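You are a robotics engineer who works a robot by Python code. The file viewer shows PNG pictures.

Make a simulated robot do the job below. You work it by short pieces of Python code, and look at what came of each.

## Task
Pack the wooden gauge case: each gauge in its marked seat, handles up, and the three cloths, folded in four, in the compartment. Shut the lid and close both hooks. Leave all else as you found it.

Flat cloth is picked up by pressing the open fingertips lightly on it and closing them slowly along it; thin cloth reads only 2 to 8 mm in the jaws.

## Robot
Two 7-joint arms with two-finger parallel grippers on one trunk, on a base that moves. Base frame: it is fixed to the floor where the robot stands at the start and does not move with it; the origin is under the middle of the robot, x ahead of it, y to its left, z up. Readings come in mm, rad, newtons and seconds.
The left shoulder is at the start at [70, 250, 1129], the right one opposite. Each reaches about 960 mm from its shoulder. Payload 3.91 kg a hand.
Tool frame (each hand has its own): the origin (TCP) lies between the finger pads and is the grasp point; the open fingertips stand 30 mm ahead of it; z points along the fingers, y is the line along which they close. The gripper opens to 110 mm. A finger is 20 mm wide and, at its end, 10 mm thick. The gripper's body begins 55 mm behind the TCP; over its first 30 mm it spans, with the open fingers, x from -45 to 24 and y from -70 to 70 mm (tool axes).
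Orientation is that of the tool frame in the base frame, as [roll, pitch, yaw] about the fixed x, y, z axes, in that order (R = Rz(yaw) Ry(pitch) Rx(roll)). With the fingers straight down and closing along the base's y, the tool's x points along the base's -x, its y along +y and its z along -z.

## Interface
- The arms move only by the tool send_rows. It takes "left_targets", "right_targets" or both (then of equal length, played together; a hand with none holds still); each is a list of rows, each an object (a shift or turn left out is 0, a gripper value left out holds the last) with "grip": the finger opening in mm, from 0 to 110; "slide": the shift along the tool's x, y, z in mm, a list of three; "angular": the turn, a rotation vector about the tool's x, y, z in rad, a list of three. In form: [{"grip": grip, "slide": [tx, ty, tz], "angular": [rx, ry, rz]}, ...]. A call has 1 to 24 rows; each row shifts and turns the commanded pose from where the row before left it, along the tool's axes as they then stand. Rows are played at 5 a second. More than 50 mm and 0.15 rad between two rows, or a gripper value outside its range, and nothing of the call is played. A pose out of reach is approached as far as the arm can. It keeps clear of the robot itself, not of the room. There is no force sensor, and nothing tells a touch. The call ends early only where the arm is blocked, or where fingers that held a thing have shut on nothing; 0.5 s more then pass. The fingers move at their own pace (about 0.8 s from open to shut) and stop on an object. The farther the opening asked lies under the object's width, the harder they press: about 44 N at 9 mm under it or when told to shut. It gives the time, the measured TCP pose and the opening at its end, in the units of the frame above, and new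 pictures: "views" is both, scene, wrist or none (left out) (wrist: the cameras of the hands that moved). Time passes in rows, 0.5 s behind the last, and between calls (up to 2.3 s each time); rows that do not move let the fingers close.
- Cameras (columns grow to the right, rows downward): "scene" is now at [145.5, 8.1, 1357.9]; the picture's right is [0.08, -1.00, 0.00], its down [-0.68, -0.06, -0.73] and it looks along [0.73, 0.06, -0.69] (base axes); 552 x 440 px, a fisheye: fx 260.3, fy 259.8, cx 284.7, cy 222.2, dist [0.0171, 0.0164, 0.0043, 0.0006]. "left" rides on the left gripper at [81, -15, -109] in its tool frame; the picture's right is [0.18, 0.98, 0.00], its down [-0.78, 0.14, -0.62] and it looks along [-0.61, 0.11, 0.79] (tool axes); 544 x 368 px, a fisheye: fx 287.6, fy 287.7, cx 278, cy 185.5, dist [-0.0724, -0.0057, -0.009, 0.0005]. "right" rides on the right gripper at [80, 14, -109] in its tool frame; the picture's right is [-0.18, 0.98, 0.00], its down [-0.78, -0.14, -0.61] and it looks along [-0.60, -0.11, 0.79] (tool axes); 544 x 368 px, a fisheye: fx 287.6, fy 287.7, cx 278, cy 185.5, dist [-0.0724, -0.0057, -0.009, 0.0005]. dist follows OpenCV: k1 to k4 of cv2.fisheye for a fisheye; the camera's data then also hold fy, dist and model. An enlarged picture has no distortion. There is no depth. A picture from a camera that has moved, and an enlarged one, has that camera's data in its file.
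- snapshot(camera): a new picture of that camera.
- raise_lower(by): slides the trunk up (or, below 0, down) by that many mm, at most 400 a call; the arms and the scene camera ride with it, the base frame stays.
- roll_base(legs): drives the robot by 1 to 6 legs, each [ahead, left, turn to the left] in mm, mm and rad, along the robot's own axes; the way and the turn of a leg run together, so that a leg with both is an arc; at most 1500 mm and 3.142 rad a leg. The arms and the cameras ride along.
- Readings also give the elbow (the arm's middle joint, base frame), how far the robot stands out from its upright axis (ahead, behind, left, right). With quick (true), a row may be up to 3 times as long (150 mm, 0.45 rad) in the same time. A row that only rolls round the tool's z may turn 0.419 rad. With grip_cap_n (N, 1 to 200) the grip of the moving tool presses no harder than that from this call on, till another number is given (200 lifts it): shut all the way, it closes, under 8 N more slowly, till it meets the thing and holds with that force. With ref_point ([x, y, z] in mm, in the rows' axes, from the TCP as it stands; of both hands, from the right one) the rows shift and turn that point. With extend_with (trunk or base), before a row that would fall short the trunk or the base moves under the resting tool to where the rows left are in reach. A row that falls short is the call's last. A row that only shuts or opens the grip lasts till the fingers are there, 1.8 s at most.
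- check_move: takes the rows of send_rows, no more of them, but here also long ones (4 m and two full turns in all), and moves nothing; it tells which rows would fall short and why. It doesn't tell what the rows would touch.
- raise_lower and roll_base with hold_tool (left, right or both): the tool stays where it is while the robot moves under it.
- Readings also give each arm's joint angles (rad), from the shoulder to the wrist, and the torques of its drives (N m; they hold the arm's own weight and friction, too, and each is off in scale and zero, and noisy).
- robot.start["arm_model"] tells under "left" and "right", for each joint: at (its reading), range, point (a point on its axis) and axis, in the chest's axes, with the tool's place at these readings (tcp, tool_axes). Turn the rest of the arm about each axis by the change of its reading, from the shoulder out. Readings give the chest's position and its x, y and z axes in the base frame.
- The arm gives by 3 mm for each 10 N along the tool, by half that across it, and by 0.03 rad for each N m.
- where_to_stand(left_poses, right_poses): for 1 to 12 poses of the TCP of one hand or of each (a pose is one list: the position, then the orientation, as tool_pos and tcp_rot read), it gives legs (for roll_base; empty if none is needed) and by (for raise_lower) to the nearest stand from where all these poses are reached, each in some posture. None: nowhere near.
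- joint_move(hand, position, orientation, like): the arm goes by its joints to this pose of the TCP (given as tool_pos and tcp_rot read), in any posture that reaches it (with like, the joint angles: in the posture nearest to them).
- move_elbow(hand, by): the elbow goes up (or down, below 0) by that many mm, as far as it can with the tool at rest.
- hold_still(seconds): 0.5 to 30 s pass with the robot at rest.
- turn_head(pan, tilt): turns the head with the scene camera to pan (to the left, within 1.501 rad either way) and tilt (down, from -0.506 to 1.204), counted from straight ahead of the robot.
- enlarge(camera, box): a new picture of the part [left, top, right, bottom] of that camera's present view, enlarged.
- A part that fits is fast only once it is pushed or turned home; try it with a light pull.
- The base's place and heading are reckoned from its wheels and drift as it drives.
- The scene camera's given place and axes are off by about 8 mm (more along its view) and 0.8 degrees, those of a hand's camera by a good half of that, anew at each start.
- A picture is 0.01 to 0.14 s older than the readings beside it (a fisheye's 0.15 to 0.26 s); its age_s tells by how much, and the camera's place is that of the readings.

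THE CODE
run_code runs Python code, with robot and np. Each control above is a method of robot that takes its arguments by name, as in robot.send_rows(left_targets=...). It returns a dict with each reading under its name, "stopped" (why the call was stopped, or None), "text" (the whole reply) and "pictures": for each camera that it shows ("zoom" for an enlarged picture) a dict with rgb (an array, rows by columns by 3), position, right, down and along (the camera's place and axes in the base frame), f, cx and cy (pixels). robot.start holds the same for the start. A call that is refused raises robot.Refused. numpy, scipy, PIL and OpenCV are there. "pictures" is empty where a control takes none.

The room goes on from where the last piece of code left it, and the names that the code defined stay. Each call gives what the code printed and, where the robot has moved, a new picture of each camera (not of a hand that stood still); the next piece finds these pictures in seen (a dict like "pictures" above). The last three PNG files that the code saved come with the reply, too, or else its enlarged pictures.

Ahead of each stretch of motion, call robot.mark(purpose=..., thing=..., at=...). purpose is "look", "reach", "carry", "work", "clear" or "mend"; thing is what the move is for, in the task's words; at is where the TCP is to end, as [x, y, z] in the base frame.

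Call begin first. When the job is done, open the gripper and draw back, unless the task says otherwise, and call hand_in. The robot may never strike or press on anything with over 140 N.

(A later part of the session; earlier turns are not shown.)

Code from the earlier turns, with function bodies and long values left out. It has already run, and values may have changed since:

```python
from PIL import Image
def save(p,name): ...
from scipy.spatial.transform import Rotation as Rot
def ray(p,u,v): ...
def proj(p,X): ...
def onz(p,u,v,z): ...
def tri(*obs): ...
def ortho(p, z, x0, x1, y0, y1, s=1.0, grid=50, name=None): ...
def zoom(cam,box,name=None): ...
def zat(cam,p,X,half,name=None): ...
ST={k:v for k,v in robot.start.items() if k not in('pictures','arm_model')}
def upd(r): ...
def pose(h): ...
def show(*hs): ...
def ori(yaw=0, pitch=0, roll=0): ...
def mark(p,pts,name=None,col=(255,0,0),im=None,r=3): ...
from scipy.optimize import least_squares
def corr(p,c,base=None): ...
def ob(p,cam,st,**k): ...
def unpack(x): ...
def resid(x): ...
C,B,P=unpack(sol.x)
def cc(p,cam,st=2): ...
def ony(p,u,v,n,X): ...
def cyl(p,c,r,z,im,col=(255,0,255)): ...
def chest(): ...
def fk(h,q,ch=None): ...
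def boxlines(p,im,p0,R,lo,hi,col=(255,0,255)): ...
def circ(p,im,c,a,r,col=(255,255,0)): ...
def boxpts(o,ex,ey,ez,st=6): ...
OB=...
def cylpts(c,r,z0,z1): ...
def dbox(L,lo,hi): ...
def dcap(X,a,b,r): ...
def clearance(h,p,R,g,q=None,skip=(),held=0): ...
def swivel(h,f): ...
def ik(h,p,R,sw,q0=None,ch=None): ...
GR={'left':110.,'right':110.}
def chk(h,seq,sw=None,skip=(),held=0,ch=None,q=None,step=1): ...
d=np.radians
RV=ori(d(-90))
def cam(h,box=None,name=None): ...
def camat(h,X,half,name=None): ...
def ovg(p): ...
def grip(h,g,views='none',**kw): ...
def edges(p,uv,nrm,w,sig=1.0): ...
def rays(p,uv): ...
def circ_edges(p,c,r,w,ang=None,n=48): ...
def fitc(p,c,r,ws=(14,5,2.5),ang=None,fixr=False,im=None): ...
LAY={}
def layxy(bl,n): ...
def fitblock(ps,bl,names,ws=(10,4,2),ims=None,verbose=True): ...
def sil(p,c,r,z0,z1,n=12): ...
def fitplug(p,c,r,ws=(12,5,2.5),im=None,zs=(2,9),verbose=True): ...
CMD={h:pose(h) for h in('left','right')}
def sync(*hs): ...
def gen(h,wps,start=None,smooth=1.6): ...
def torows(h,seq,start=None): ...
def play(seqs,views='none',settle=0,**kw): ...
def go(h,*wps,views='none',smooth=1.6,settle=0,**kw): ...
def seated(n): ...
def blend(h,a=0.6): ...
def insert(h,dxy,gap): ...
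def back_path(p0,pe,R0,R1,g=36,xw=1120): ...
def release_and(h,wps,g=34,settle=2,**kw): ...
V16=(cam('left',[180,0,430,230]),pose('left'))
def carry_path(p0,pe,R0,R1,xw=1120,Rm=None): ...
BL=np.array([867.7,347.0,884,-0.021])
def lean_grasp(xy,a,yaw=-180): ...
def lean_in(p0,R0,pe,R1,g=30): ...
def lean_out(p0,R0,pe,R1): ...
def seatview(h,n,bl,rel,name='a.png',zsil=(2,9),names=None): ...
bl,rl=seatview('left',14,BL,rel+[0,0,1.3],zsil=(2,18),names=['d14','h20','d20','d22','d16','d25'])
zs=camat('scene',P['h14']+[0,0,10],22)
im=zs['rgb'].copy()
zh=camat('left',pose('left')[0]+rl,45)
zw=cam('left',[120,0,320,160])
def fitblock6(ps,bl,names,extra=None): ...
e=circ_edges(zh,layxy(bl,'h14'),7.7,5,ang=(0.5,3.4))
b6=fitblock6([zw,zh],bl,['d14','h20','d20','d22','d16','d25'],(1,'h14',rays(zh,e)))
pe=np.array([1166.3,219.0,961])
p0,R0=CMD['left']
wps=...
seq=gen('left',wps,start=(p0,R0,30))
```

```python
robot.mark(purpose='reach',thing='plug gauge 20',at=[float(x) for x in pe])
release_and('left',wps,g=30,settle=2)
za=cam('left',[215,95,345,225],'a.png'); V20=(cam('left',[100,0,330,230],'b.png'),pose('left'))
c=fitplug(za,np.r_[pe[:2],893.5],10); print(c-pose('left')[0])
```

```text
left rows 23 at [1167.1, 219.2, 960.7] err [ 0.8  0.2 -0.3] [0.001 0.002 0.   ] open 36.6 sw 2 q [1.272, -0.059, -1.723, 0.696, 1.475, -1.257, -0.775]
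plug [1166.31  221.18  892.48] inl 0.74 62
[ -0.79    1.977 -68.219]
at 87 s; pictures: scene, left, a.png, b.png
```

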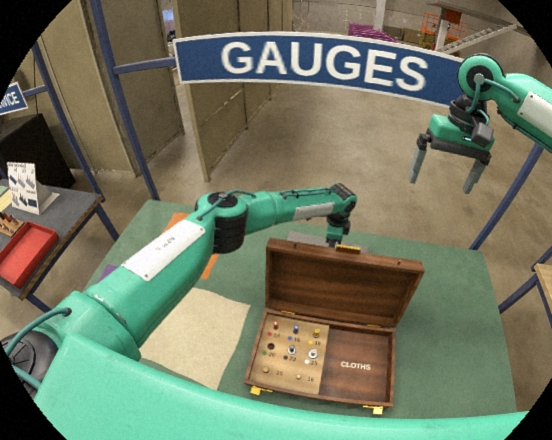

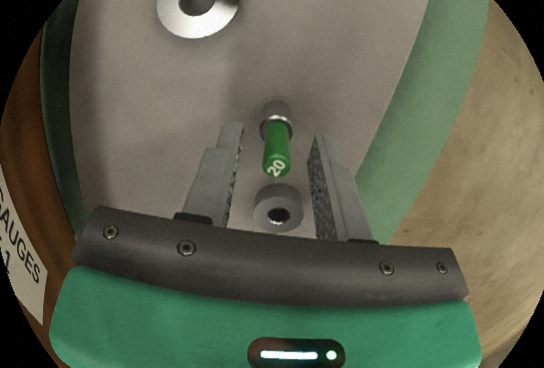

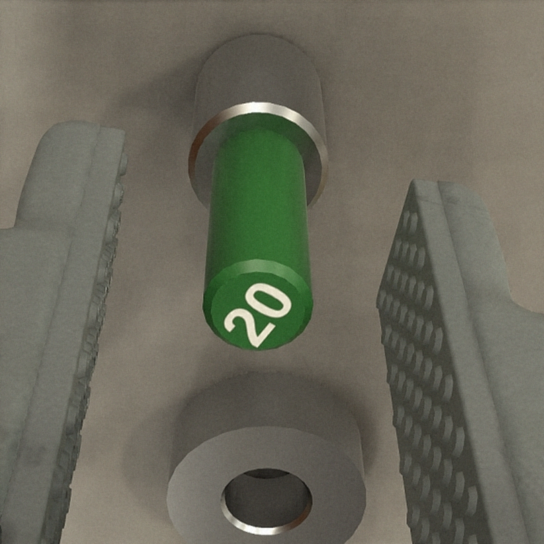

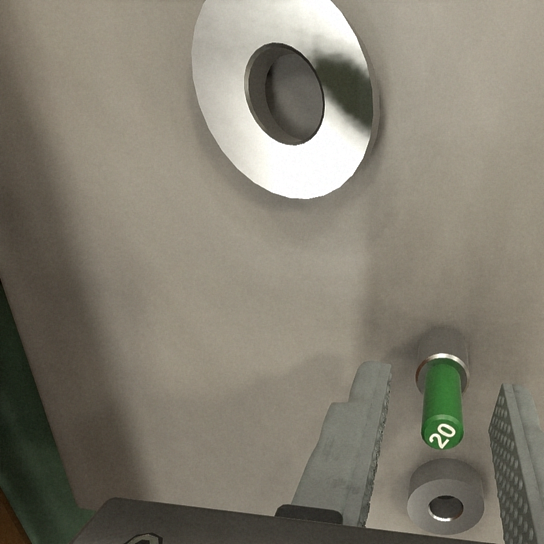

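```python
zr16=za
blend('left',0.5); grip('left',3)
rel=np.array([-0.2,1.6,-69.3]); pe=layxy([868,347,884,-0.021],'h20')-rel+[0,0,4]
p0,R0=CMD['left']
wps=[(p0+[0,0,25],R0),([1150,330,1030],R0),([1090,485,1045],RV),([880,485,1045],RV),([pe[0],pe[1]+15,1015],RV),([pe[0],pe[1],pe[2]+22],RV),(pe,RV,None,0.5)]
seq=gen('left',wps); chk('left',seq,skip=('g20',),held=60)
robot.mark(purpose='carry',thing='plug gauge 20',at=[float(x) for x in pe-[0,0,29]])
play({'left':seq},settle=3)
bl,rl=seatview('left',20,BL,rel+[0,0,1.3],names=['d14','d20','d22','d16'])
```

```text
left opening 11.9 [1167.0, 219.0, 960.7]
min [((23.0, 'case', 'held'), 17, np.float64(0.0)), ((23.4, 'case', 'held'), 16, np.float64(0.0)), ((30.6, 'case', 'held'), 15, np.float64(0.0))] max ikerr 0.0 q [ 1.21  0.57 -1.95  2.16  0.98 -1.3   0.17]
left rows 21 at [808.1, 345.9, 957.0] err [-0.1 -0.8 -0.3] [-0.     0.004  0.   ] open 11.9 sw 0 q [1.178, 0.569, -1.915, 2.15, 0.972, -1.319, 0.15]
block [868.017 346.969 884.47   -0.021] inliers 0.84 184
plug [807.92 346.37 888.37] inl 0.95 64
rel tcp [ -0.18   0.47 -68.63] to hole [ 0.11  1.87 -3.9 ] hole-tcp [ -0.07   2.34 -72.53]
at 93 s; pictures: scene, left, a.png, raw.png
```

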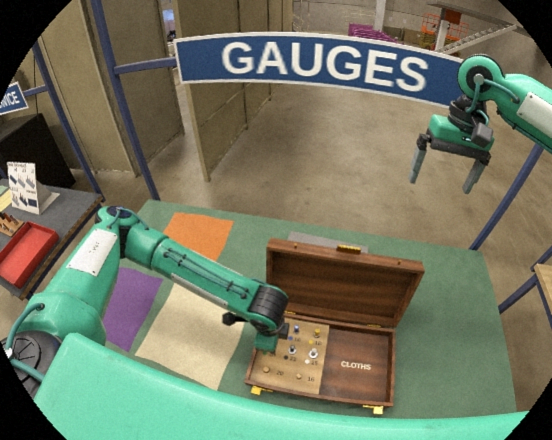

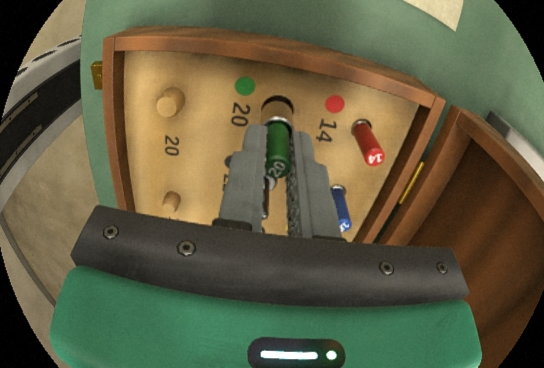

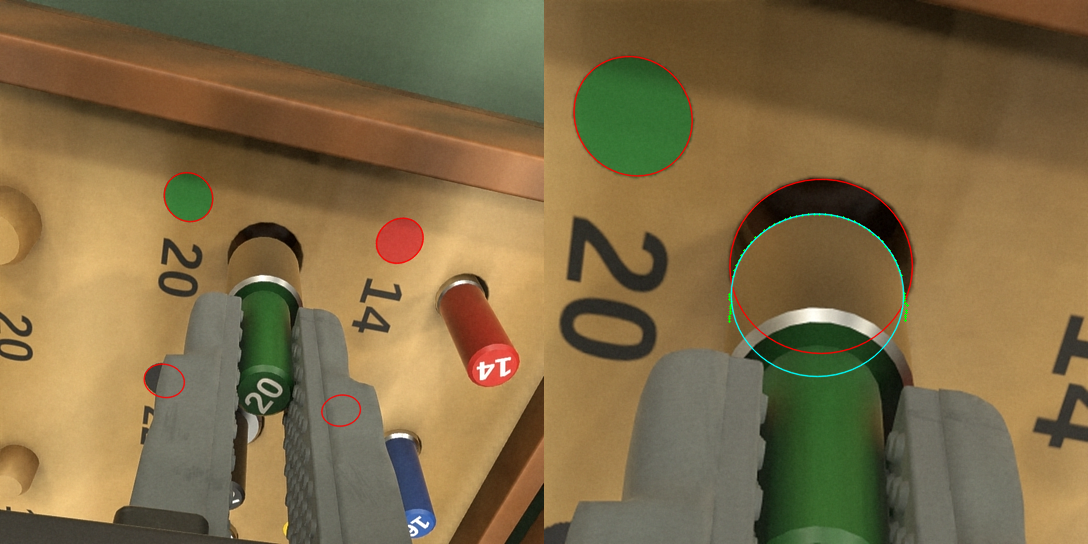

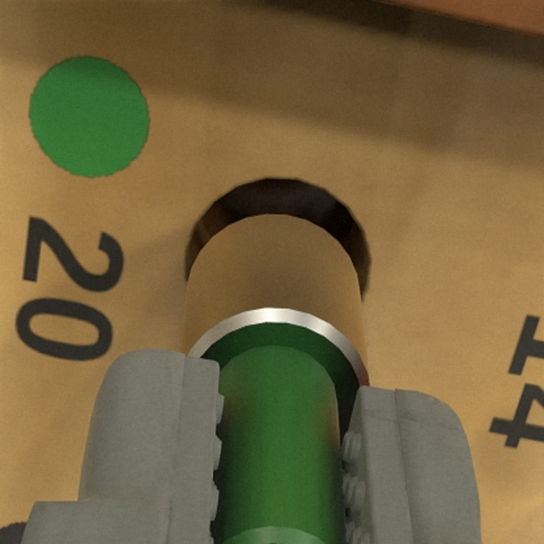

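```python
Vp=cam('left',[130,70,220,160],'b.png'); Vp2=cam('left',[100,30,260,230]); blp=bl.copy()
insert('left',[0.1,1.7],2.8)
za=cam('left',[215,75,345,205],'a.png')
```

```text
left rows 8 at [807.8, 347.8, 929.1] err [-0.5 -0.6 -0.8] [ 0.002 -0.004  0.   ] open 11.9 sw 0 q [1.134, 0.562, -1.937, 2.101, 0.916, -1.288, 0.14]
short by -0.5 [13.91, 0.36, 5.83, 5.57, -0.1, -0.16, 0.13]
at 94 s; pictures: scene, left, b.png, a.png
```

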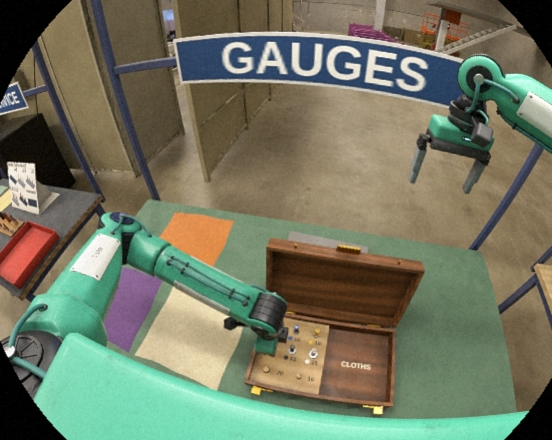

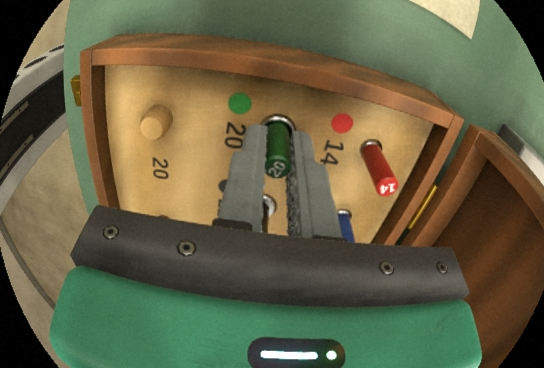

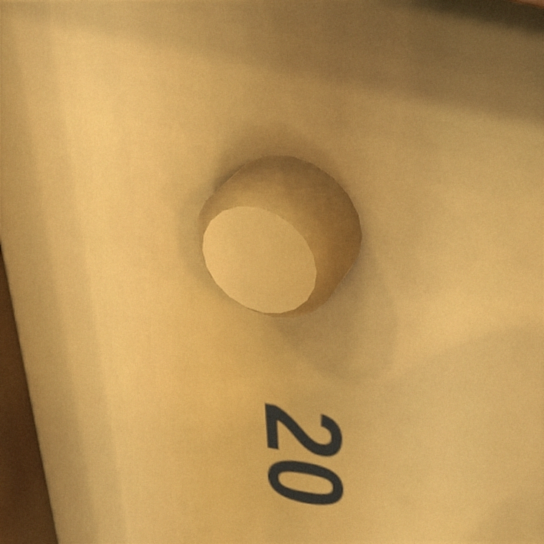

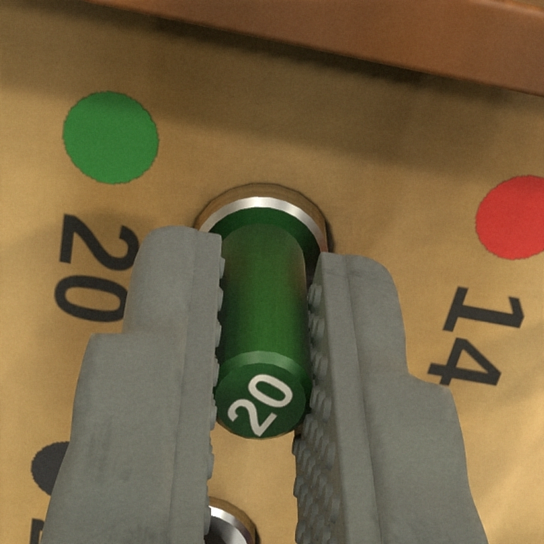

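```python
seated(20)
im=Vp['rgb'].copy()
cb=fitc(Vp,onz(Vp,280,235,blp[2]),9.5,ang=(-1.2,2.0),im=im); print('base',cb)
for z in (896,898,900): print(z,fitc(Vp,onz(Vp,259,260,z),6.5,ws=(6,3),im=im))
print('ring20',fitc(V20[0],[1109,291.5,907],24.5,ws=(10,4,2)),fitc(V16[0],[1109,291.5,907],24.5,ws=(10,4,2)))
print('ring16',onz(zr16,266,497,907),fitc(zr16,onz(zr16,266,497,907),20,ws=(10,4,2)))
for yaw,a in((-135,0),(-135,12),(-135,20)):
    R=ori(d(yaw),d(a)); p=np.array([1109.3,291.5,895])-R.apply([0,0,28])
    q,e=ik('left',p,R,0,[1.2,.2,-1.7,1.1,1.4,-1.3,-1.4]); print(yaw,a,p,clearance('left',p,R,66,q,('r20',))[:2])
    p=p-[1109.3,291.5,891.8]+[736,348,884]; q,e=ik('left',p,R,0,[1.2,.5,-1.9,2.1,1,-1.3,-.5]); print('  ',q.round(2),clearance('left',p,R,55,q,('r20',))[:2])
Image.fromarray(im).save('a.png')
```

```text
base (array([736.448, 346.902, 884.47 ]), np.float64(9.079580211181504), np.float64(0.9555555555555556), 45)
896 (array([735.484, 345.729, 896.   ]), np.float64(7.188892317843756), np.float64(1.0), 48)
898 (array([736.192, 346.645, 898.   ]), np.float64(7.101749242540076), np.float64(1.0), 48)
900 (array([736.905, 347.565, 900.   ]), np.float64(7.013851782458598), np.float64(1.0), 48)
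ring20 (array([1109.356,  291.643,  907.   ]), np.float64(24.00850294831426), np.float64(1.0), 36) (array([1109.871,  290.785,  907.   ]), np.float64(24.048316201055528), np.float64(0.9487179487179487), 39)
ring16 [1181.315  147.557  907.   ] (array([1181.567,  146.266,  907.   ]), np.float64(19.055838707760373), np.float64(1.0), 30)
-135 0 [1109.3  291.5  923. ] [(7.3, 'lid', 'fore'), (90.1, 'r16', 'fing')]
   [ 1.12  0.51 -2.09  2.21  0.78 -1.28 -0.43] [(3.5, 'case', 'fing'), (30.0, 's20', 'fing')]
-135 12 [1113.416  295.616  922.388] [(19.7, 'lid', 'fore'), (92.4, 'r16', 'fing')]
   [ 1.07  0.65 -1.99  2.18  0.93 -1.1  -0.66] [(0.7, 'case', 'fing'), (21.8, 's20', 'fing')]
-135 20 [1116.072  298.272  921.311] [(29.1, 'lid', 'fore'), (94.1, 'r16', 'fing')]
   [ 1.03  0.72 -1.92  2.14  1.08 -1.01 -0.85] [(-0.1, 'case', 'fing'), (15.6, 's20', 'fing')]
at 94 s; pictures: a.png
```

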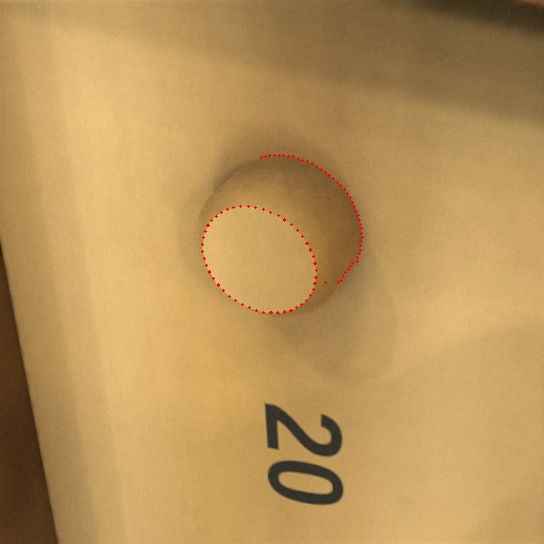

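```python
Rr=ori(d(-135),d(9)); pe=np.array([1109.5,291.3,897.5])-Rr.apply([0,0,28])
blend('left',0.5); p0,R0=CMD['left']
wps=[([p0[0],p0[1],985],R0,34),([870,490,1030],RV,66),([1090,490,1030],Rr),([1125,330,1010],Rr),([pe[0],pe[1],975],Rr),([pe[0],pe[1],pe[2]+20],Rr),(pe,Rr,None,0.5)]
seq=gen('left',wps,start=(p0,R0,34)); chk('left',seq,skip=('r20','s20'),sw=d(-2)); print(pe)
robot.mark(purpose='reach',thing='ring gauge 20',at=[float(x) for x in pe])
release_and('left',wps,g=34,settle=3)
za=cam('left',[195,60,365,230],'a.png'); p0,R=pose('left')
c=fitc(za,[1109.5,291.3,907],10.5,ws=(12,5,2)); print(c,R.inv().apply(c[0]-p0)); c=fitc(za,[1109.5,291.3,907],24,ws=(12,5,2)); print(c,R.inv().apply(c[0]-p0))
```

```text
min [((16.1, 'lid', 'fore'), 17, np.float64(0.0)), ((21.3, 'lid', 'fore'), 16, np.float64(0.0)), ((21.8, 's14', 'fing'), 0, np.float64(0.0))] max ikerr 0.0 q [ 1.19  0.22 -1.65  1.02  1.49 -1.23 -1.55]
[1112.597  294.397  925.155]
left rows 22 at [1112.8, 293.2, 925.6] err [ 0.2 -1.2  0.4] [-0.001 -0.001  0.002] open 65.6 sw 6 q [1.253, 0.209, -1.787, 1.025, 1.607, -1.159, -1.541]
(array([1109.255,  291.45 ,  907.   ]), np.float64(9.903214784058914), np.float64(0.8958333333333334), 48) [-0.788 -1.305 18.954]
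(array([1108.705,  290.703,  907.   ]), np.float64(24.095681541258834), np.float64(0.9787234042553191), 47) [-1.694 -1.168 19.098]
at 99 s; pictures: scene, left, a.png
```

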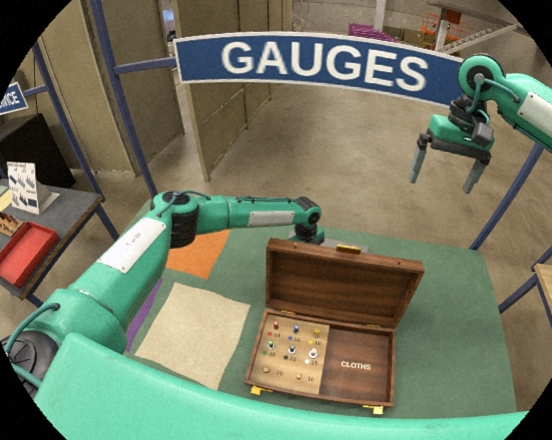

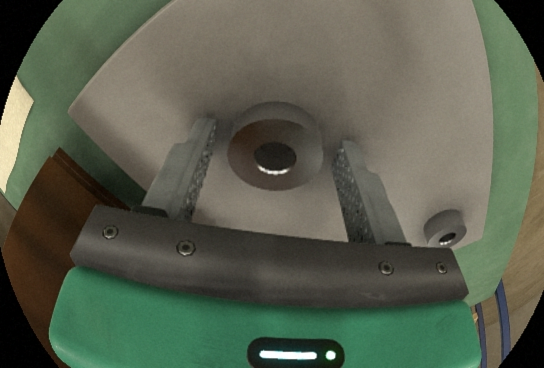

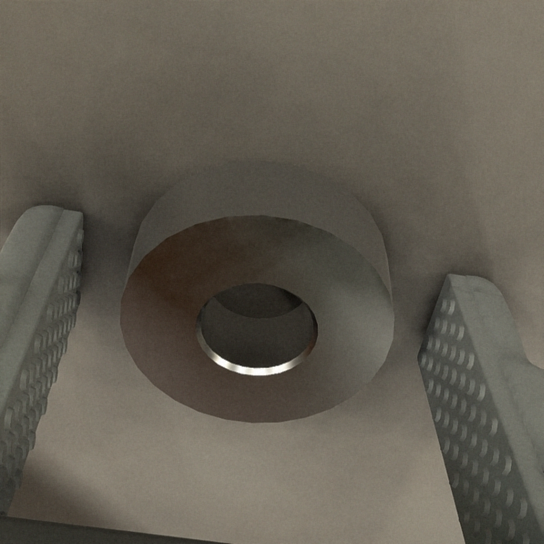

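```python
blend('left',0.5); grip('left',36); sync('right')
p0,R0=CMD['left']; rel=np.array([1108.7,290.7,891.8])-pose('left')[0]; rel-=R0.apply([0,1,0])*(rel@R0.apply([0,1,0])); print(rel)
pe=np.array([736.6,346.9,898.6+4])-rel
wl=[(p0+[3,3,40],R0),([1120,340,1000],R0),([1085,490,1020],R0),([870,500,1020],R0),([pe[0]+5,pe[1]+25,985],R0),([pe[0],pe[1],pe[2]+18],R0),(pe,R0,None,0.5)]
sl=gen('left',wl); chk('left',sl,skip=('r20',),held=35,sw=0)
RR=ori(0); pr=np.array([1180,146.5,960])
sr=gen('right',[([1170,130,1180],RR,60,0.8),([pr[0],pr[1],1030],RR,None,0.8),(pr,RR,None,0.6)]); chk('right',sr,sw=0); print(len(sl),len(sr))
print(robot.check_move(right_targets=torows('right',sr))['text'])
```

```text
left opening 47.4 [1113.1, 293.2, 925.5]
[ -3.427  -3.471 -33.699]
min [((11.8, 'case', 'fing'), 16, np.float64(0.0)), ((16.7, 'case', 'fing'), 15, np.float64(0.0)), ((27.8, 'case', 'held'), 14, np.float64(0.0))] max ikerr 0.0 q [ 1.12  0.63 -2.    2.24  0.92 -1.17 -0.59]
min [((22.7, 'r16', 'fing'), 15, np.float64(0.0)), ((30.5, 'r16', 'fing'), 14, np.float64(0.0)), ((53.1, 'r16', 'fing'), 13, np.float64(0.0))] max ikerr 0.0 q [ 1.26  0.22 -1.65  0.9  -1.73  1.27 -2.43]
17 16
every row is in reach
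at 100 s; pictures: scene, left
```

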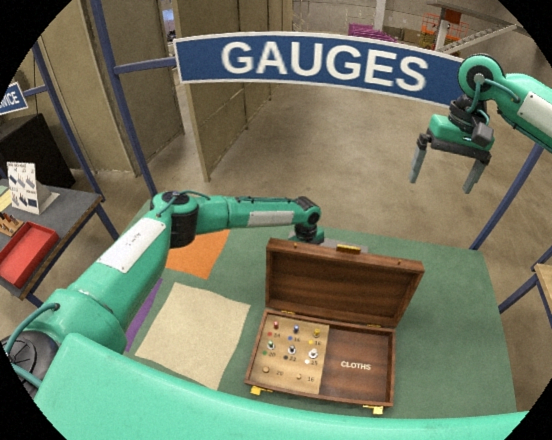

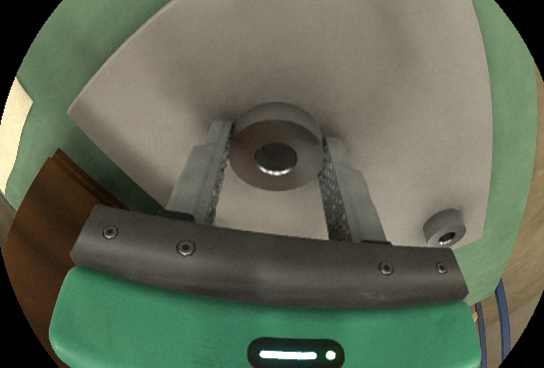

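```python
robot.mark(purpose='carry',thing='ring gauge 20',at=[float(x) for x in pe-[0,0,18]])
play({'left':sl,'right':sr},settle=3)
za=cam('left',[205,70,345,210]); zw=cam('left',[230,20,480,230]); p0,R=pose('left')
ims=[za['rgb'].copy(),zw['rgb'].copy()]
bl=fitblock([zw],[868.2,347,884,-0.021],['d14','d20','d22','d16','d25'],ws=(14,6,3,2),ims=ims[1:])
LAY['p20']=(Rot.from_euler('z',-blp[3]).apply(np.r_[[736.4,346.9]-blp[:2],0])[:2],9.1); print(LAY['p20'])
top=p0+rel+[0,0,15.2]; c=fitc(za,top,24,ws=(12,5,2),im=ims[0]); print('ring',c,'peg',layxy(bl,'p20'),layxy(bl,'p20')-c[0])
cyl(za,layxy(bl,'p20'),7.1,bl[2]+14,ims[0])
Image.fromarray(np.hstack(ims)).save('a.png')
zr=cam('right',[205,50,345,190],'b.png'); print(fitc(zr,[1179,147,908],19,ws=(20,8,3,2)),pose('right')[0])
```

```text
left rows 20 at [739.8, 352.4, 936.4] err [-0.2  2.   0.1] [0.005 0.002 0.   ] open 47.4 sw -2 q [1.093, 0.634, -1.97, 2.231, 0.915, -1.199, -0.602]
right rows 19 at [1179.3, 147.7, 961.5] err [-0.7  1.2  1.5] [ 0.004 -0.004  0.002] open 60.2 sw 13 q [1.358, 0.209, -1.881, 0.913, -1.524, 1.157, -2.419]
block [867.484 347.22  883.373  -0.021] inliers 0.7 240
(array([-131.586,   -2.856]), 9.1)
ring (array([736.071, 349.675, 917.901]), np.float64(24.004374944744214), np.float64(0.8936170212765957), 47) peg [735.867 347.16  883.373] [ -0.204  -2.514 -34.528]
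(array([1174.212,  149.426,  908.   ]), np.float64(18.25098739095512), np.float64(1.0), 37) [1179.3  147.7  961.5]
at 105 s; pictures: scene, right, left, a.png, b.png
```

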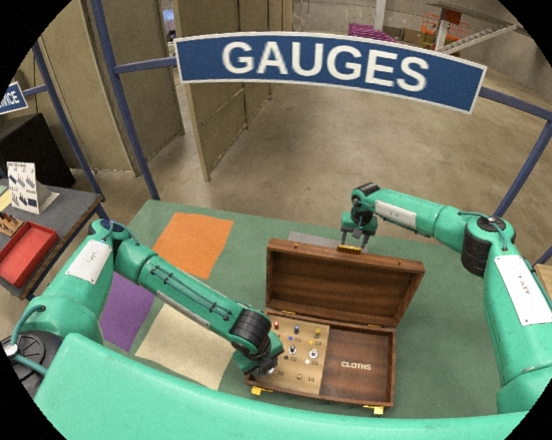

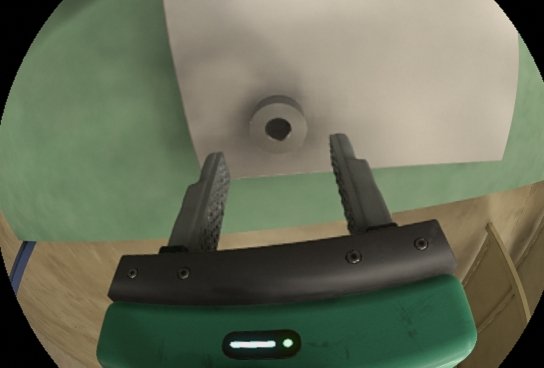

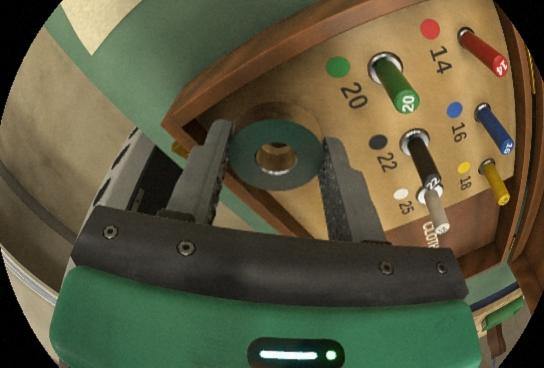

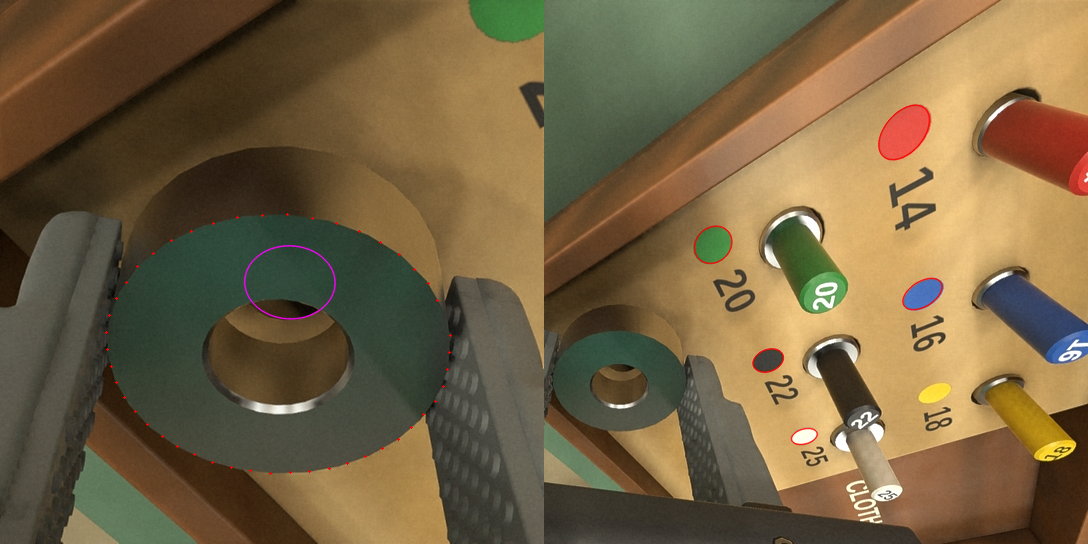

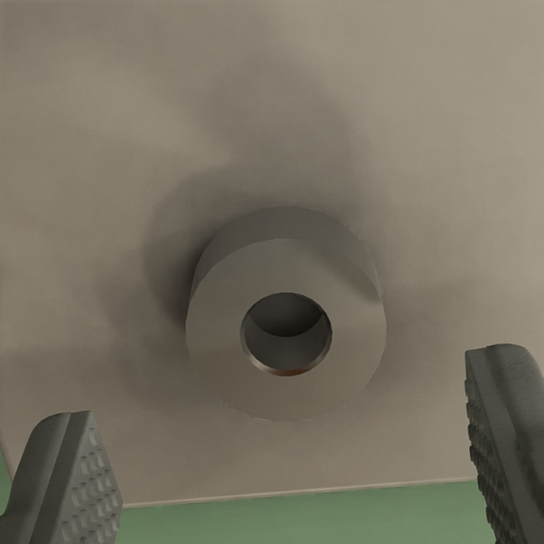

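```python
p0,R=pose('right'); o=ST['right_opening']/2; im=zr['rgb'].copy()
mark(zr,[p0+R.apply([x,y,30]) for x in(-10,10) for y in(-o,o)],im=im)
for z in (901,904):
    c=fitc(zr,onz(zr,286,331,z),19,ws=(8,3,2)); print(c)
c=fitc(zr,onz(zr,286,331,901.2),19,ws=(8,3,2))[0]
cyl(zr,c,19,901.2,im); cyl(zr,c,19,886,im,(0,255,255)); cyl(zr,c,8,886,im,(0,255,255)); cyl(zr,c,8,900,im)
Image.fromarray(im).resize((1088,1088),Image.BICUBIC).save('a.png'); cr16=c; print(c,R.inv().apply(c-p0))
```

```text
(array([1177.793,  148.902,  901.   ]), np.float64(19.038176012519507), np.float64(1.0), 37)
(array([1176.258,  149.128,  904.   ]), np.float64(18.699516136336772), np.float64(1.0), 37)
[1177.683  148.914  901.2  ] [ 1.856  1.    60.297]
at 105 s; pictures: a.png
```

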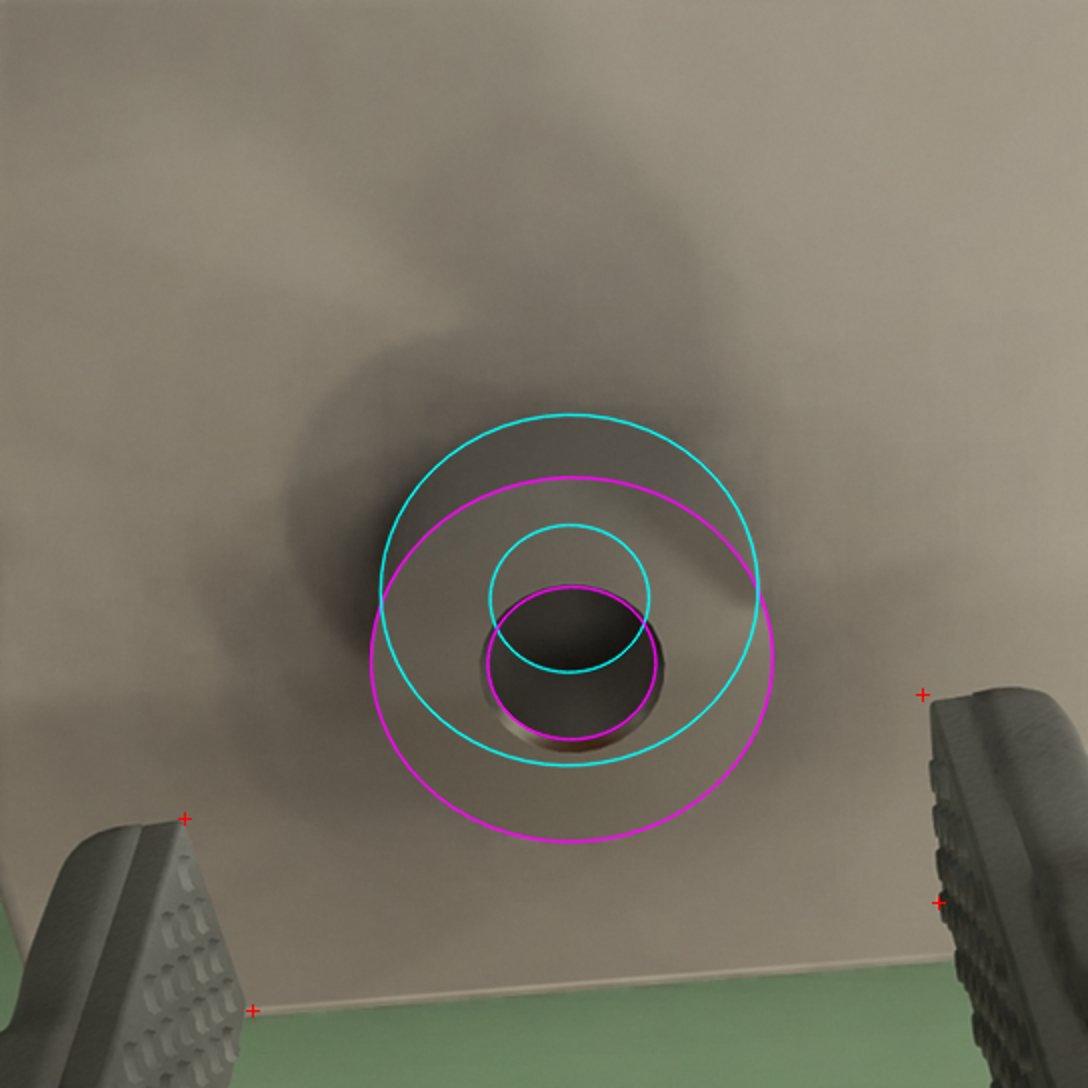

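```python
blend('right',0.6)
p0,R0=CMD['left']; t=p0+[0,-2.6,0]
sl=[(t+[0,0,z],R0,GR['left']) for z in(-1,-4,-9,-15,-18.6)]
sr=gen('right',[([1177.7,148.7,945],RR,56),([1177.7,148.7,919.5],RR,56,0.4)],smooth=1.0)
print(clearance('right',*sr[-1],ik('right',*sr[-1][:2],d(10))[0],('r16','r20'))[:2])
m0=pose('left')[0]
play({'left':sl,'right':sr},settle=3); print(pose('left')[0]-m0,ST['left_joint torques'])
za=cam('left',[205,70,345,210],'a.png'); zr=cam('right',[205,70,345,210],'b.png')
print(fitc(zr,cr16,19,ws=(8,3,2)))
```

```text
[(24.6, 'lid', 'fore'), (205.0, 'case', 'cam')]
left rows 8 at [739.5, 349.5, 918.3] err [-0.5  1.7  0.6] [ 0.004  0.004 -0.   ] open 47.4 sw -2 q [1.065, 0.618, -1.981, 2.187, 0.892, -1.175, -0.613]
right rows 6 at [1176.8, 148.7, 919.9] err [-0.9  0.   0.4] [-0.004  0.002  0.002] open 57.1 sw 13 q [1.29, 0.162, -1.888, 0.81, -1.532, 1.121, -2.461]
[ -0.3  -2.9 -18.1] [12.73, 2.22, 6.19, 5.55, -0.56, -0.24, 0.08]
(array([1177.518,  148.55 ,  901.2  ]), np.float64(19.04362814297365), np.float64(1.0), 43)
at 106 s; pictures: scene, right, left, a.png, b.png
```

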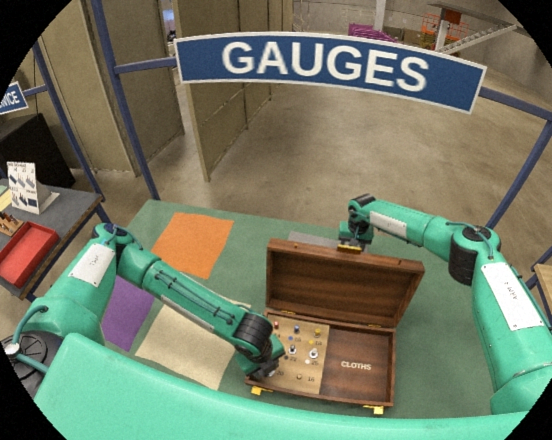

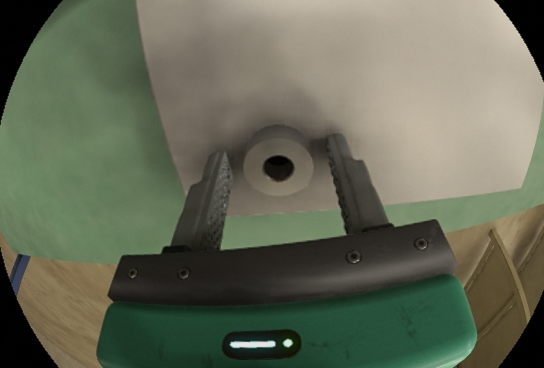

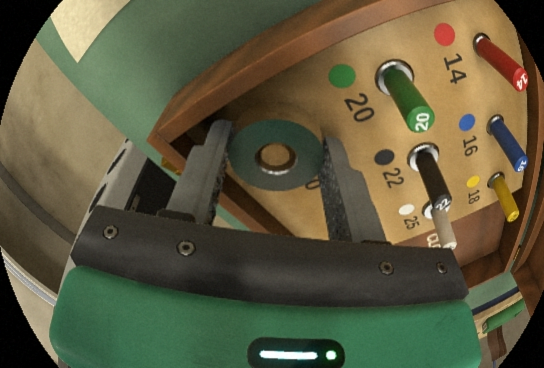

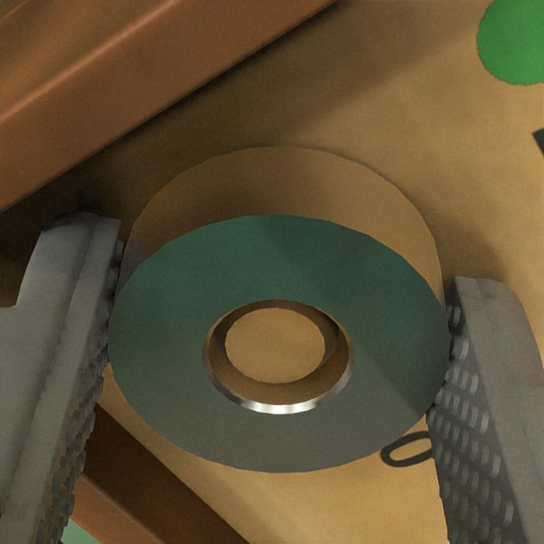

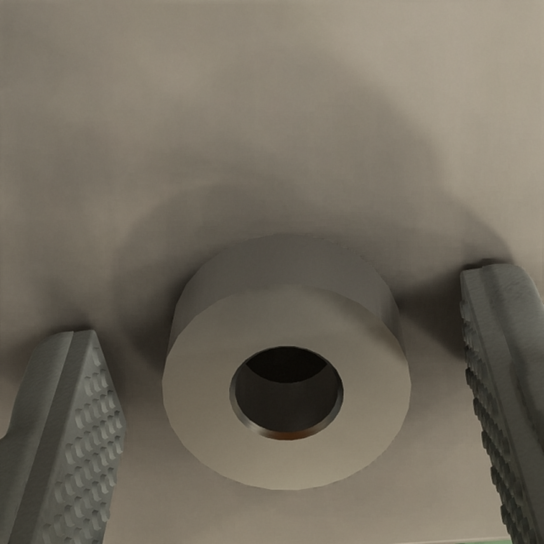

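```python
LAY['p16']=(np.array([-131.6,-92.9]),7.1)
print('peg16',fitc(Vp2,layxy(blp,'p16')+[0,0,14],5.1,ws=(5,2)),layxy(blp,'p16'))
OB.pop('r20'); OB['sr20']=cylpts([732,345],24,885,900)
blend('right',0.6); blend('left',0.5)
robot.mark(purpose='carry',thing='ring gauge 16',at=[733,257,917])
r=upd(robot.send_rows(left_targets=[{'grip':54.}],right_targets=[{'grip':26.}])); GR['left']=54.; GR['right']=26.; print(ST['left_opening'],ST['right_opening'])
relr=np.array([1177.5,0,886])-pose('right')[0]; relr[1]=0; print(relr)
pr=np.array([734,257,898+9])-relr
p0,R0=CMD['right']
sr=gen('right',[(p0+[0,0,40],R0),([1150,125,1170],RR),([1060,115,1195],RR),([900,130,1195],RR),([pr[0]+15,pr[1]-15,1020],RR),([pr[0],pr[1],pr[2]+20],RR),(pr,RR,None,0.5)])
chk('right',sr,skip=('r16',),held=35,sw=d(5))
p0,R0=CMD['left']
sl=gen('left',[(p0+[2,2,45],R0,54,0.7),([790,470,1030],ori(d(-100))),([880,640,1060],ori(d(-90)),50)]); chk('left',sl,skip=('sr20',))
print(len(sl),len(sr)); print(robot.check_move(right_targets=torows('right',sr))['text'])
```

```text
peg16 (array([734.864, 258.529, 898.47 ]), np.float64(5.069326725732778), np.float64(0.7441860465116279), 43) [734.479 256.877 884.47 ]
54.6 37.1
[  0.2   0.  -33.6]
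min [((28.7, 'lid', 'fing'), 9, np.float64(0.0)), ((28.7, 'lid', 'fore'), 0, np.float64(0.0)), ((29.1, 'lid', 'held'), 10, np.float64(0.0))] max ikerr 0.0 q [ 1.28  0.15 -2.14  2.11 -2.16  1.23 -1.01]
min [((4.4, 'case', 'fing'), 0, np.float64(0.0)), ((23.1, 'case', 'fing'), 1, np.float64(0.0)), ((24.6, 's20', 'fing'), 2, np.float64(0.0))] max ikerr 0.0 q [ 0.62  1.32 -0.92  2.15  1.24 -1.46 -0.79]
12 21
every row is in reach
at 107 s; pictures: scene, right, left
```

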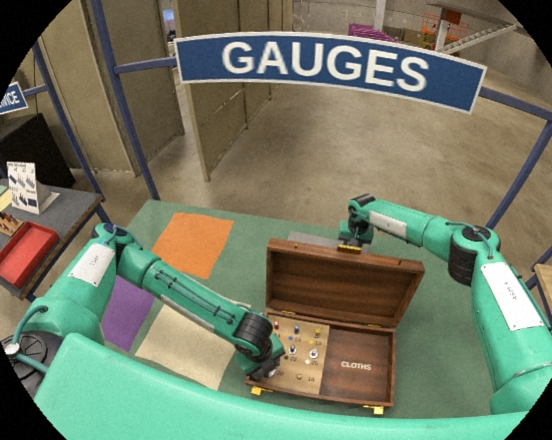

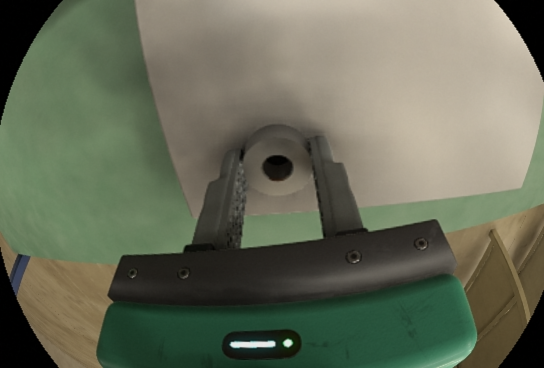

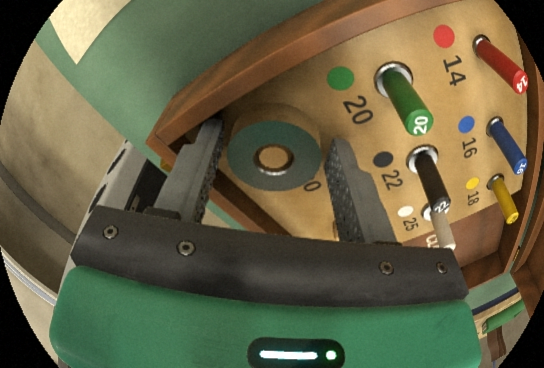

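```python
LAY['p16']=(np.array([-131.4,-91.5]),7.1); pr[1]=258
p0,R0=CMD['right']
sr=gen('right',[(p0+[0,0,40],R0),([1150,125,1170],RR),([1060,115,1195],RR),([900,130,1195],RR),([pr[0]+15,pr[1]-15,1020],RR),([pr[0],pr[1],pr[2]+20],RR),(pr,RR,None,0.5)])
p0,R0=CMD['left']
sl=gen('left',[(p0+[2,2,45],R0,54,0.7),([790,470,1020],ori(d(-150))),([910,600,1030],ori(d(-180)),50)]); chk('left',sl,skip=('sr20',))
play({'left':sl,'right':sr},settle=3)
za=cam('right',[205,70,345,210]); zw=cam('right',[200,60,480,260]); p0,R=pose('right')
Image.fromarray(np.hstack([za['rgb'],zw['rgb']])).save('a.png')
```

```text
min [((4.5, 'case', 'fing'), 0, np.float64(0.0)), ((24.3, 'case', 'fing'), 1, np.float64(0.0)), ((28.3, 's20', 'fing'), 2, np.float64(0.0))] max ikerr 0.0 q [ 0.86  1.19 -1.22  2.07  1.2  -1.42 -2.27]
left rows 13 at [910.5, 599.6, 1029.1] err [ 0.5 -0.4 -0.9] [-0.004 -0.002 -0.002] open 51.5 sw 16 q [1.557, 1.164, -2.046, 2.065, 1.316, -1.143, -2.183]
right rows 24 at [734.1, 258.9, 940.0] err [ 0.3  0.9 -0.6] [0.002 0.002 0.002] open 36.9 sw 6 q [1.292, 0.148, -2.149, 2.098, -2.157, 1.216, -1.005]
at 113 s; pictures: scene, right, left, a.png
```

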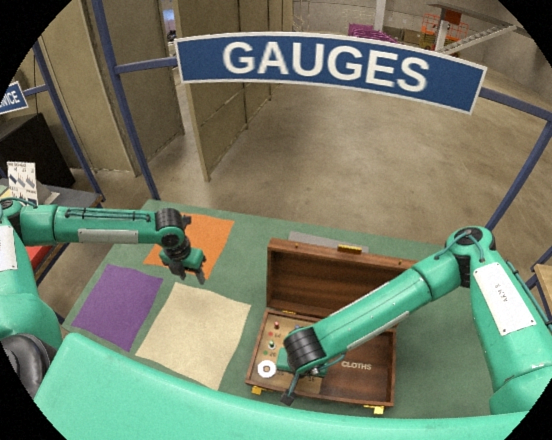

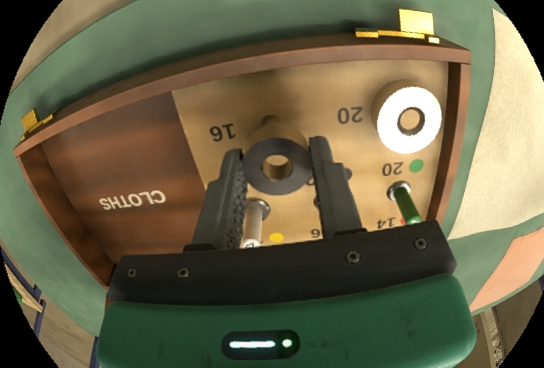

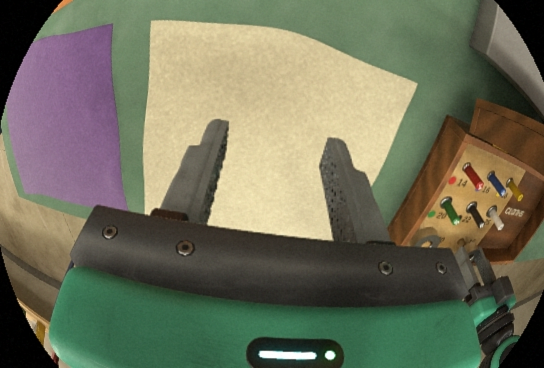

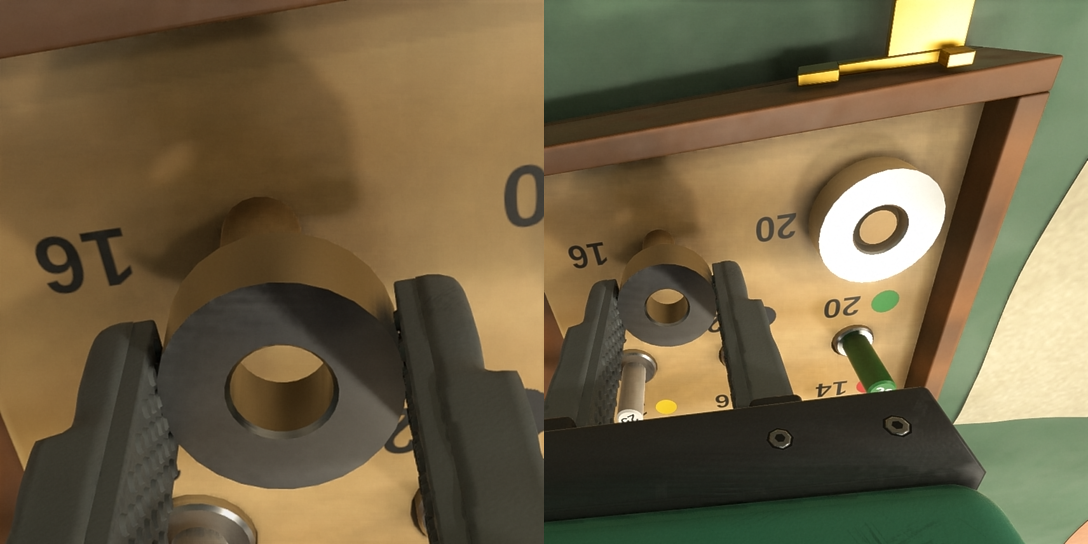

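```python
ims=[za['rgb'].copy(),zw['rgb'].copy()]
for z in (878,882):
    a=fitc(zw,onz(zw,341,301,z),6.5,ws=(6,2)); b=fitc(zw,onz(zw,122,408,z),6.5,ws=(6,2)); print(z,a,b,np.linalg.norm(a[0]-b[0]),np.linalg.norm(LAY['d20'][0]-LAY['d18'][0]))
    print(fitc(zw,onz(zw,338,226,z+15),24,ws=(6,2)))
a=onz(zw,341,301,880); bl=np.r_[a[:2]-LAY['d20'][0]+[0,-1.7],880,-0.021]
bl=fitblock([zw],bl,['d20','d18'],ws=(8,4,2),ims=ims[1:]); print(layxy(bl,'p16'))
cp=fitc(za,onz(za,261,233,bl[2]),7.1,ang=(1.9,4.4),ws=(10,4,2),fixr=True,im=ims[0]); print('peg',cp)
c=fitc(za,onz(za,281,386,p0[2]-18.5),19,ws=(10,4,2),im=ims[0]); print('ring',c,cp[0]-c[0])
Image.fromarray(np.hstack(ims)).save('a.png')
ZHK=[cam('right',[345,0,455,60]),cam('right',[10,90,80,160])]
Image.fromarray(np.hstack([z['rgb'] for z in ZHK])).save('b.png')
```

```text
878 (array([780.717, 363.473, 878.   ]), np.float64(6.73826251081501), np.float64(1.0), 48) (array([837.844, 239.242, 878.   ]), np.float64(6.484942797106031), np.float64(0.8541666666666666), 48) 136.73685996092414 134.39384837233598
(array([731.946, 348.402, 893.   ]), np.float64(24.747793520648546), np.float64(1.0), 48)
882 (array([777.572, 361.347, 882.   ]), np.float64(6.577494403923322), np.float64(1.0), 48) (array([833.359, 240.037, 882.   ]), np.float64(6.350837516833961), np.float64(0.8541666666666666), 48) 133.52302379087868 134.39384837233598
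(array([729.758, 346.471, 897.   ]), np.float64(24.10207012480678), np.float64(1.0), 48)
block [861.838 346.391 881.013  -0.029] inliers 0.86 96
[727.804 258.795 881.013]
peg (array([726.85 , 256.369, 881.013]), 7.1, np.float64(1.0), 38)
ring (array([734.179, 258.408, 921.5  ]), np.float64(19.096433909401053), np.float64(0.9148936170212766), 47) [ -7.329  -2.039 -40.487]
at 113 s; pictures: a.png, b.png
```

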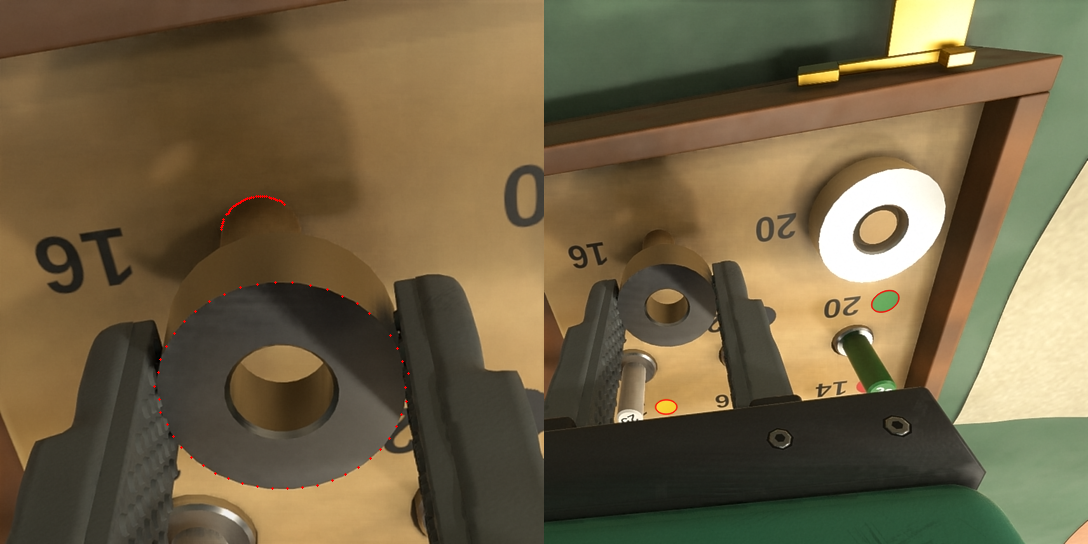

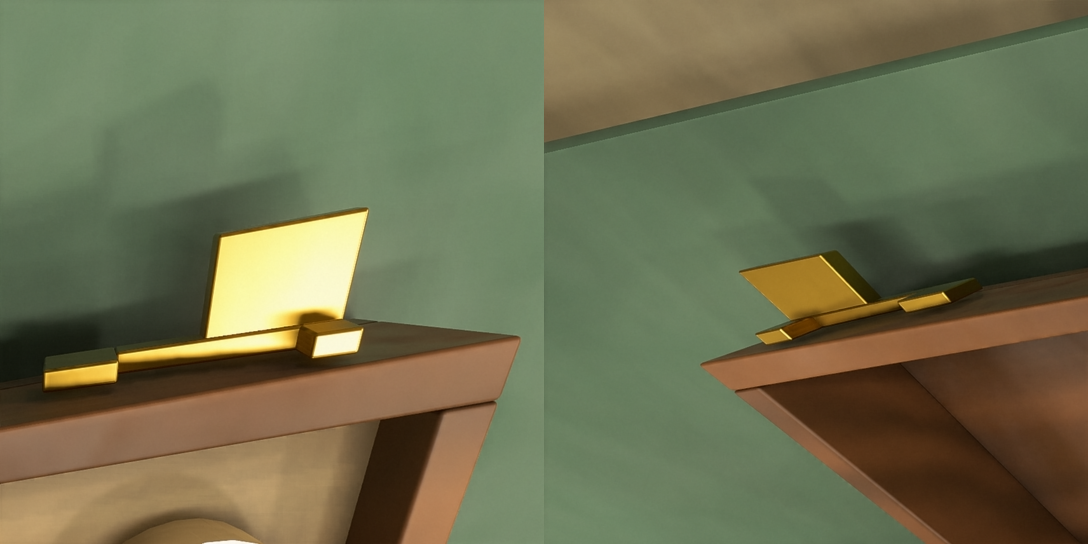

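```python
p0,R0=CMD['right']; t=p0+[-7.0,-1.9,0]; m0=pose('right')[0]
play({'right':[(p0+[-5,-1.4,-3],R0,26)]+[(t+[0,0,z],R0,26) for z in(-7,-12,-17,-22,-25.5)]},settle=2); print(pose('right')[0]-m0)
za=cam('right',[205,70,345,210],'a.png')
```

```text
right rows 8 at [727.0, 256.8, 915.0] err [ 0.2  0.7 -0.1] [0.002 0.002 0.002] open 36.9 sw 5 q [1.246, 0.145, -2.183, 2.063, -2.211, 1.197, -0.998]
[ -7.1  -2.1 -25. ]
at 114 s; pictures: scene, right, a.png
```

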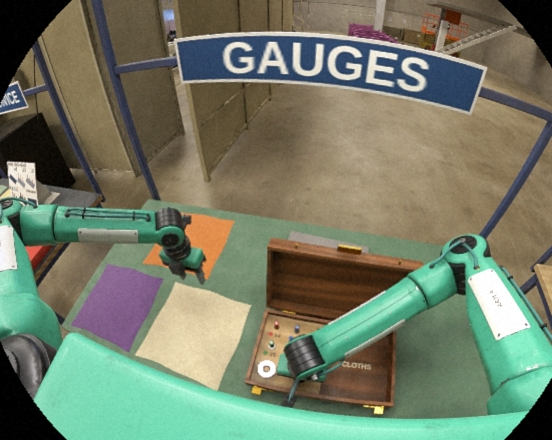

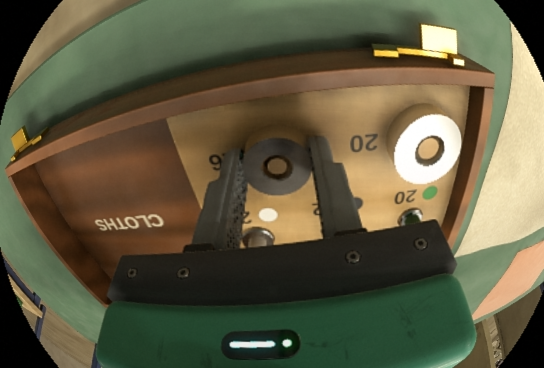

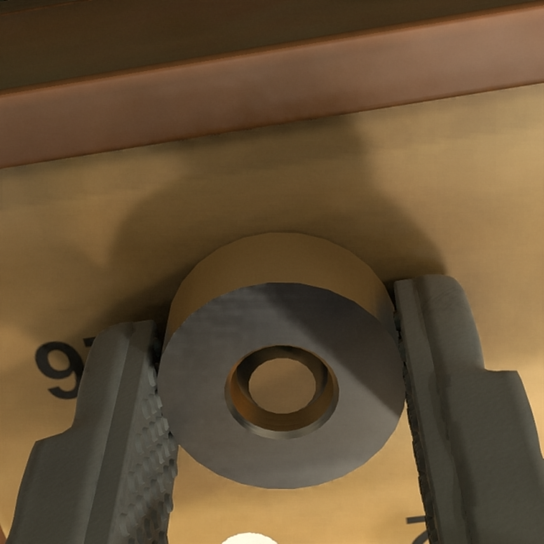

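```python
ZHK2=[cam('right',[360,10,480,90]),cam('right',[0,110,70,180])]
zc=cam('scene',[60,200,270,400]); ZC=zc
zl=cam('left',[130,10,430,230])
a=ortho(zc,849,600,1340,400,1140,1.0,50); Image.fromarray(a).save('a.png')
b=ortho(cam('left'),849,700,1050,400,850,2.0,50,'b.png')
zz=cam('left',[360,50,440,130],'c.png')
for z in(845,850): print(tri((zc,*proj(zc,[935,447,849])),(zl,*proj(zl,[935,447,849]))))
```

```text
(array([935., 447., 849.]), array([0., 0.]))
(array([935., 447., 849.]), array([0., 0.]))
at 114 s; pictures: a.png, b.png, c.png
```

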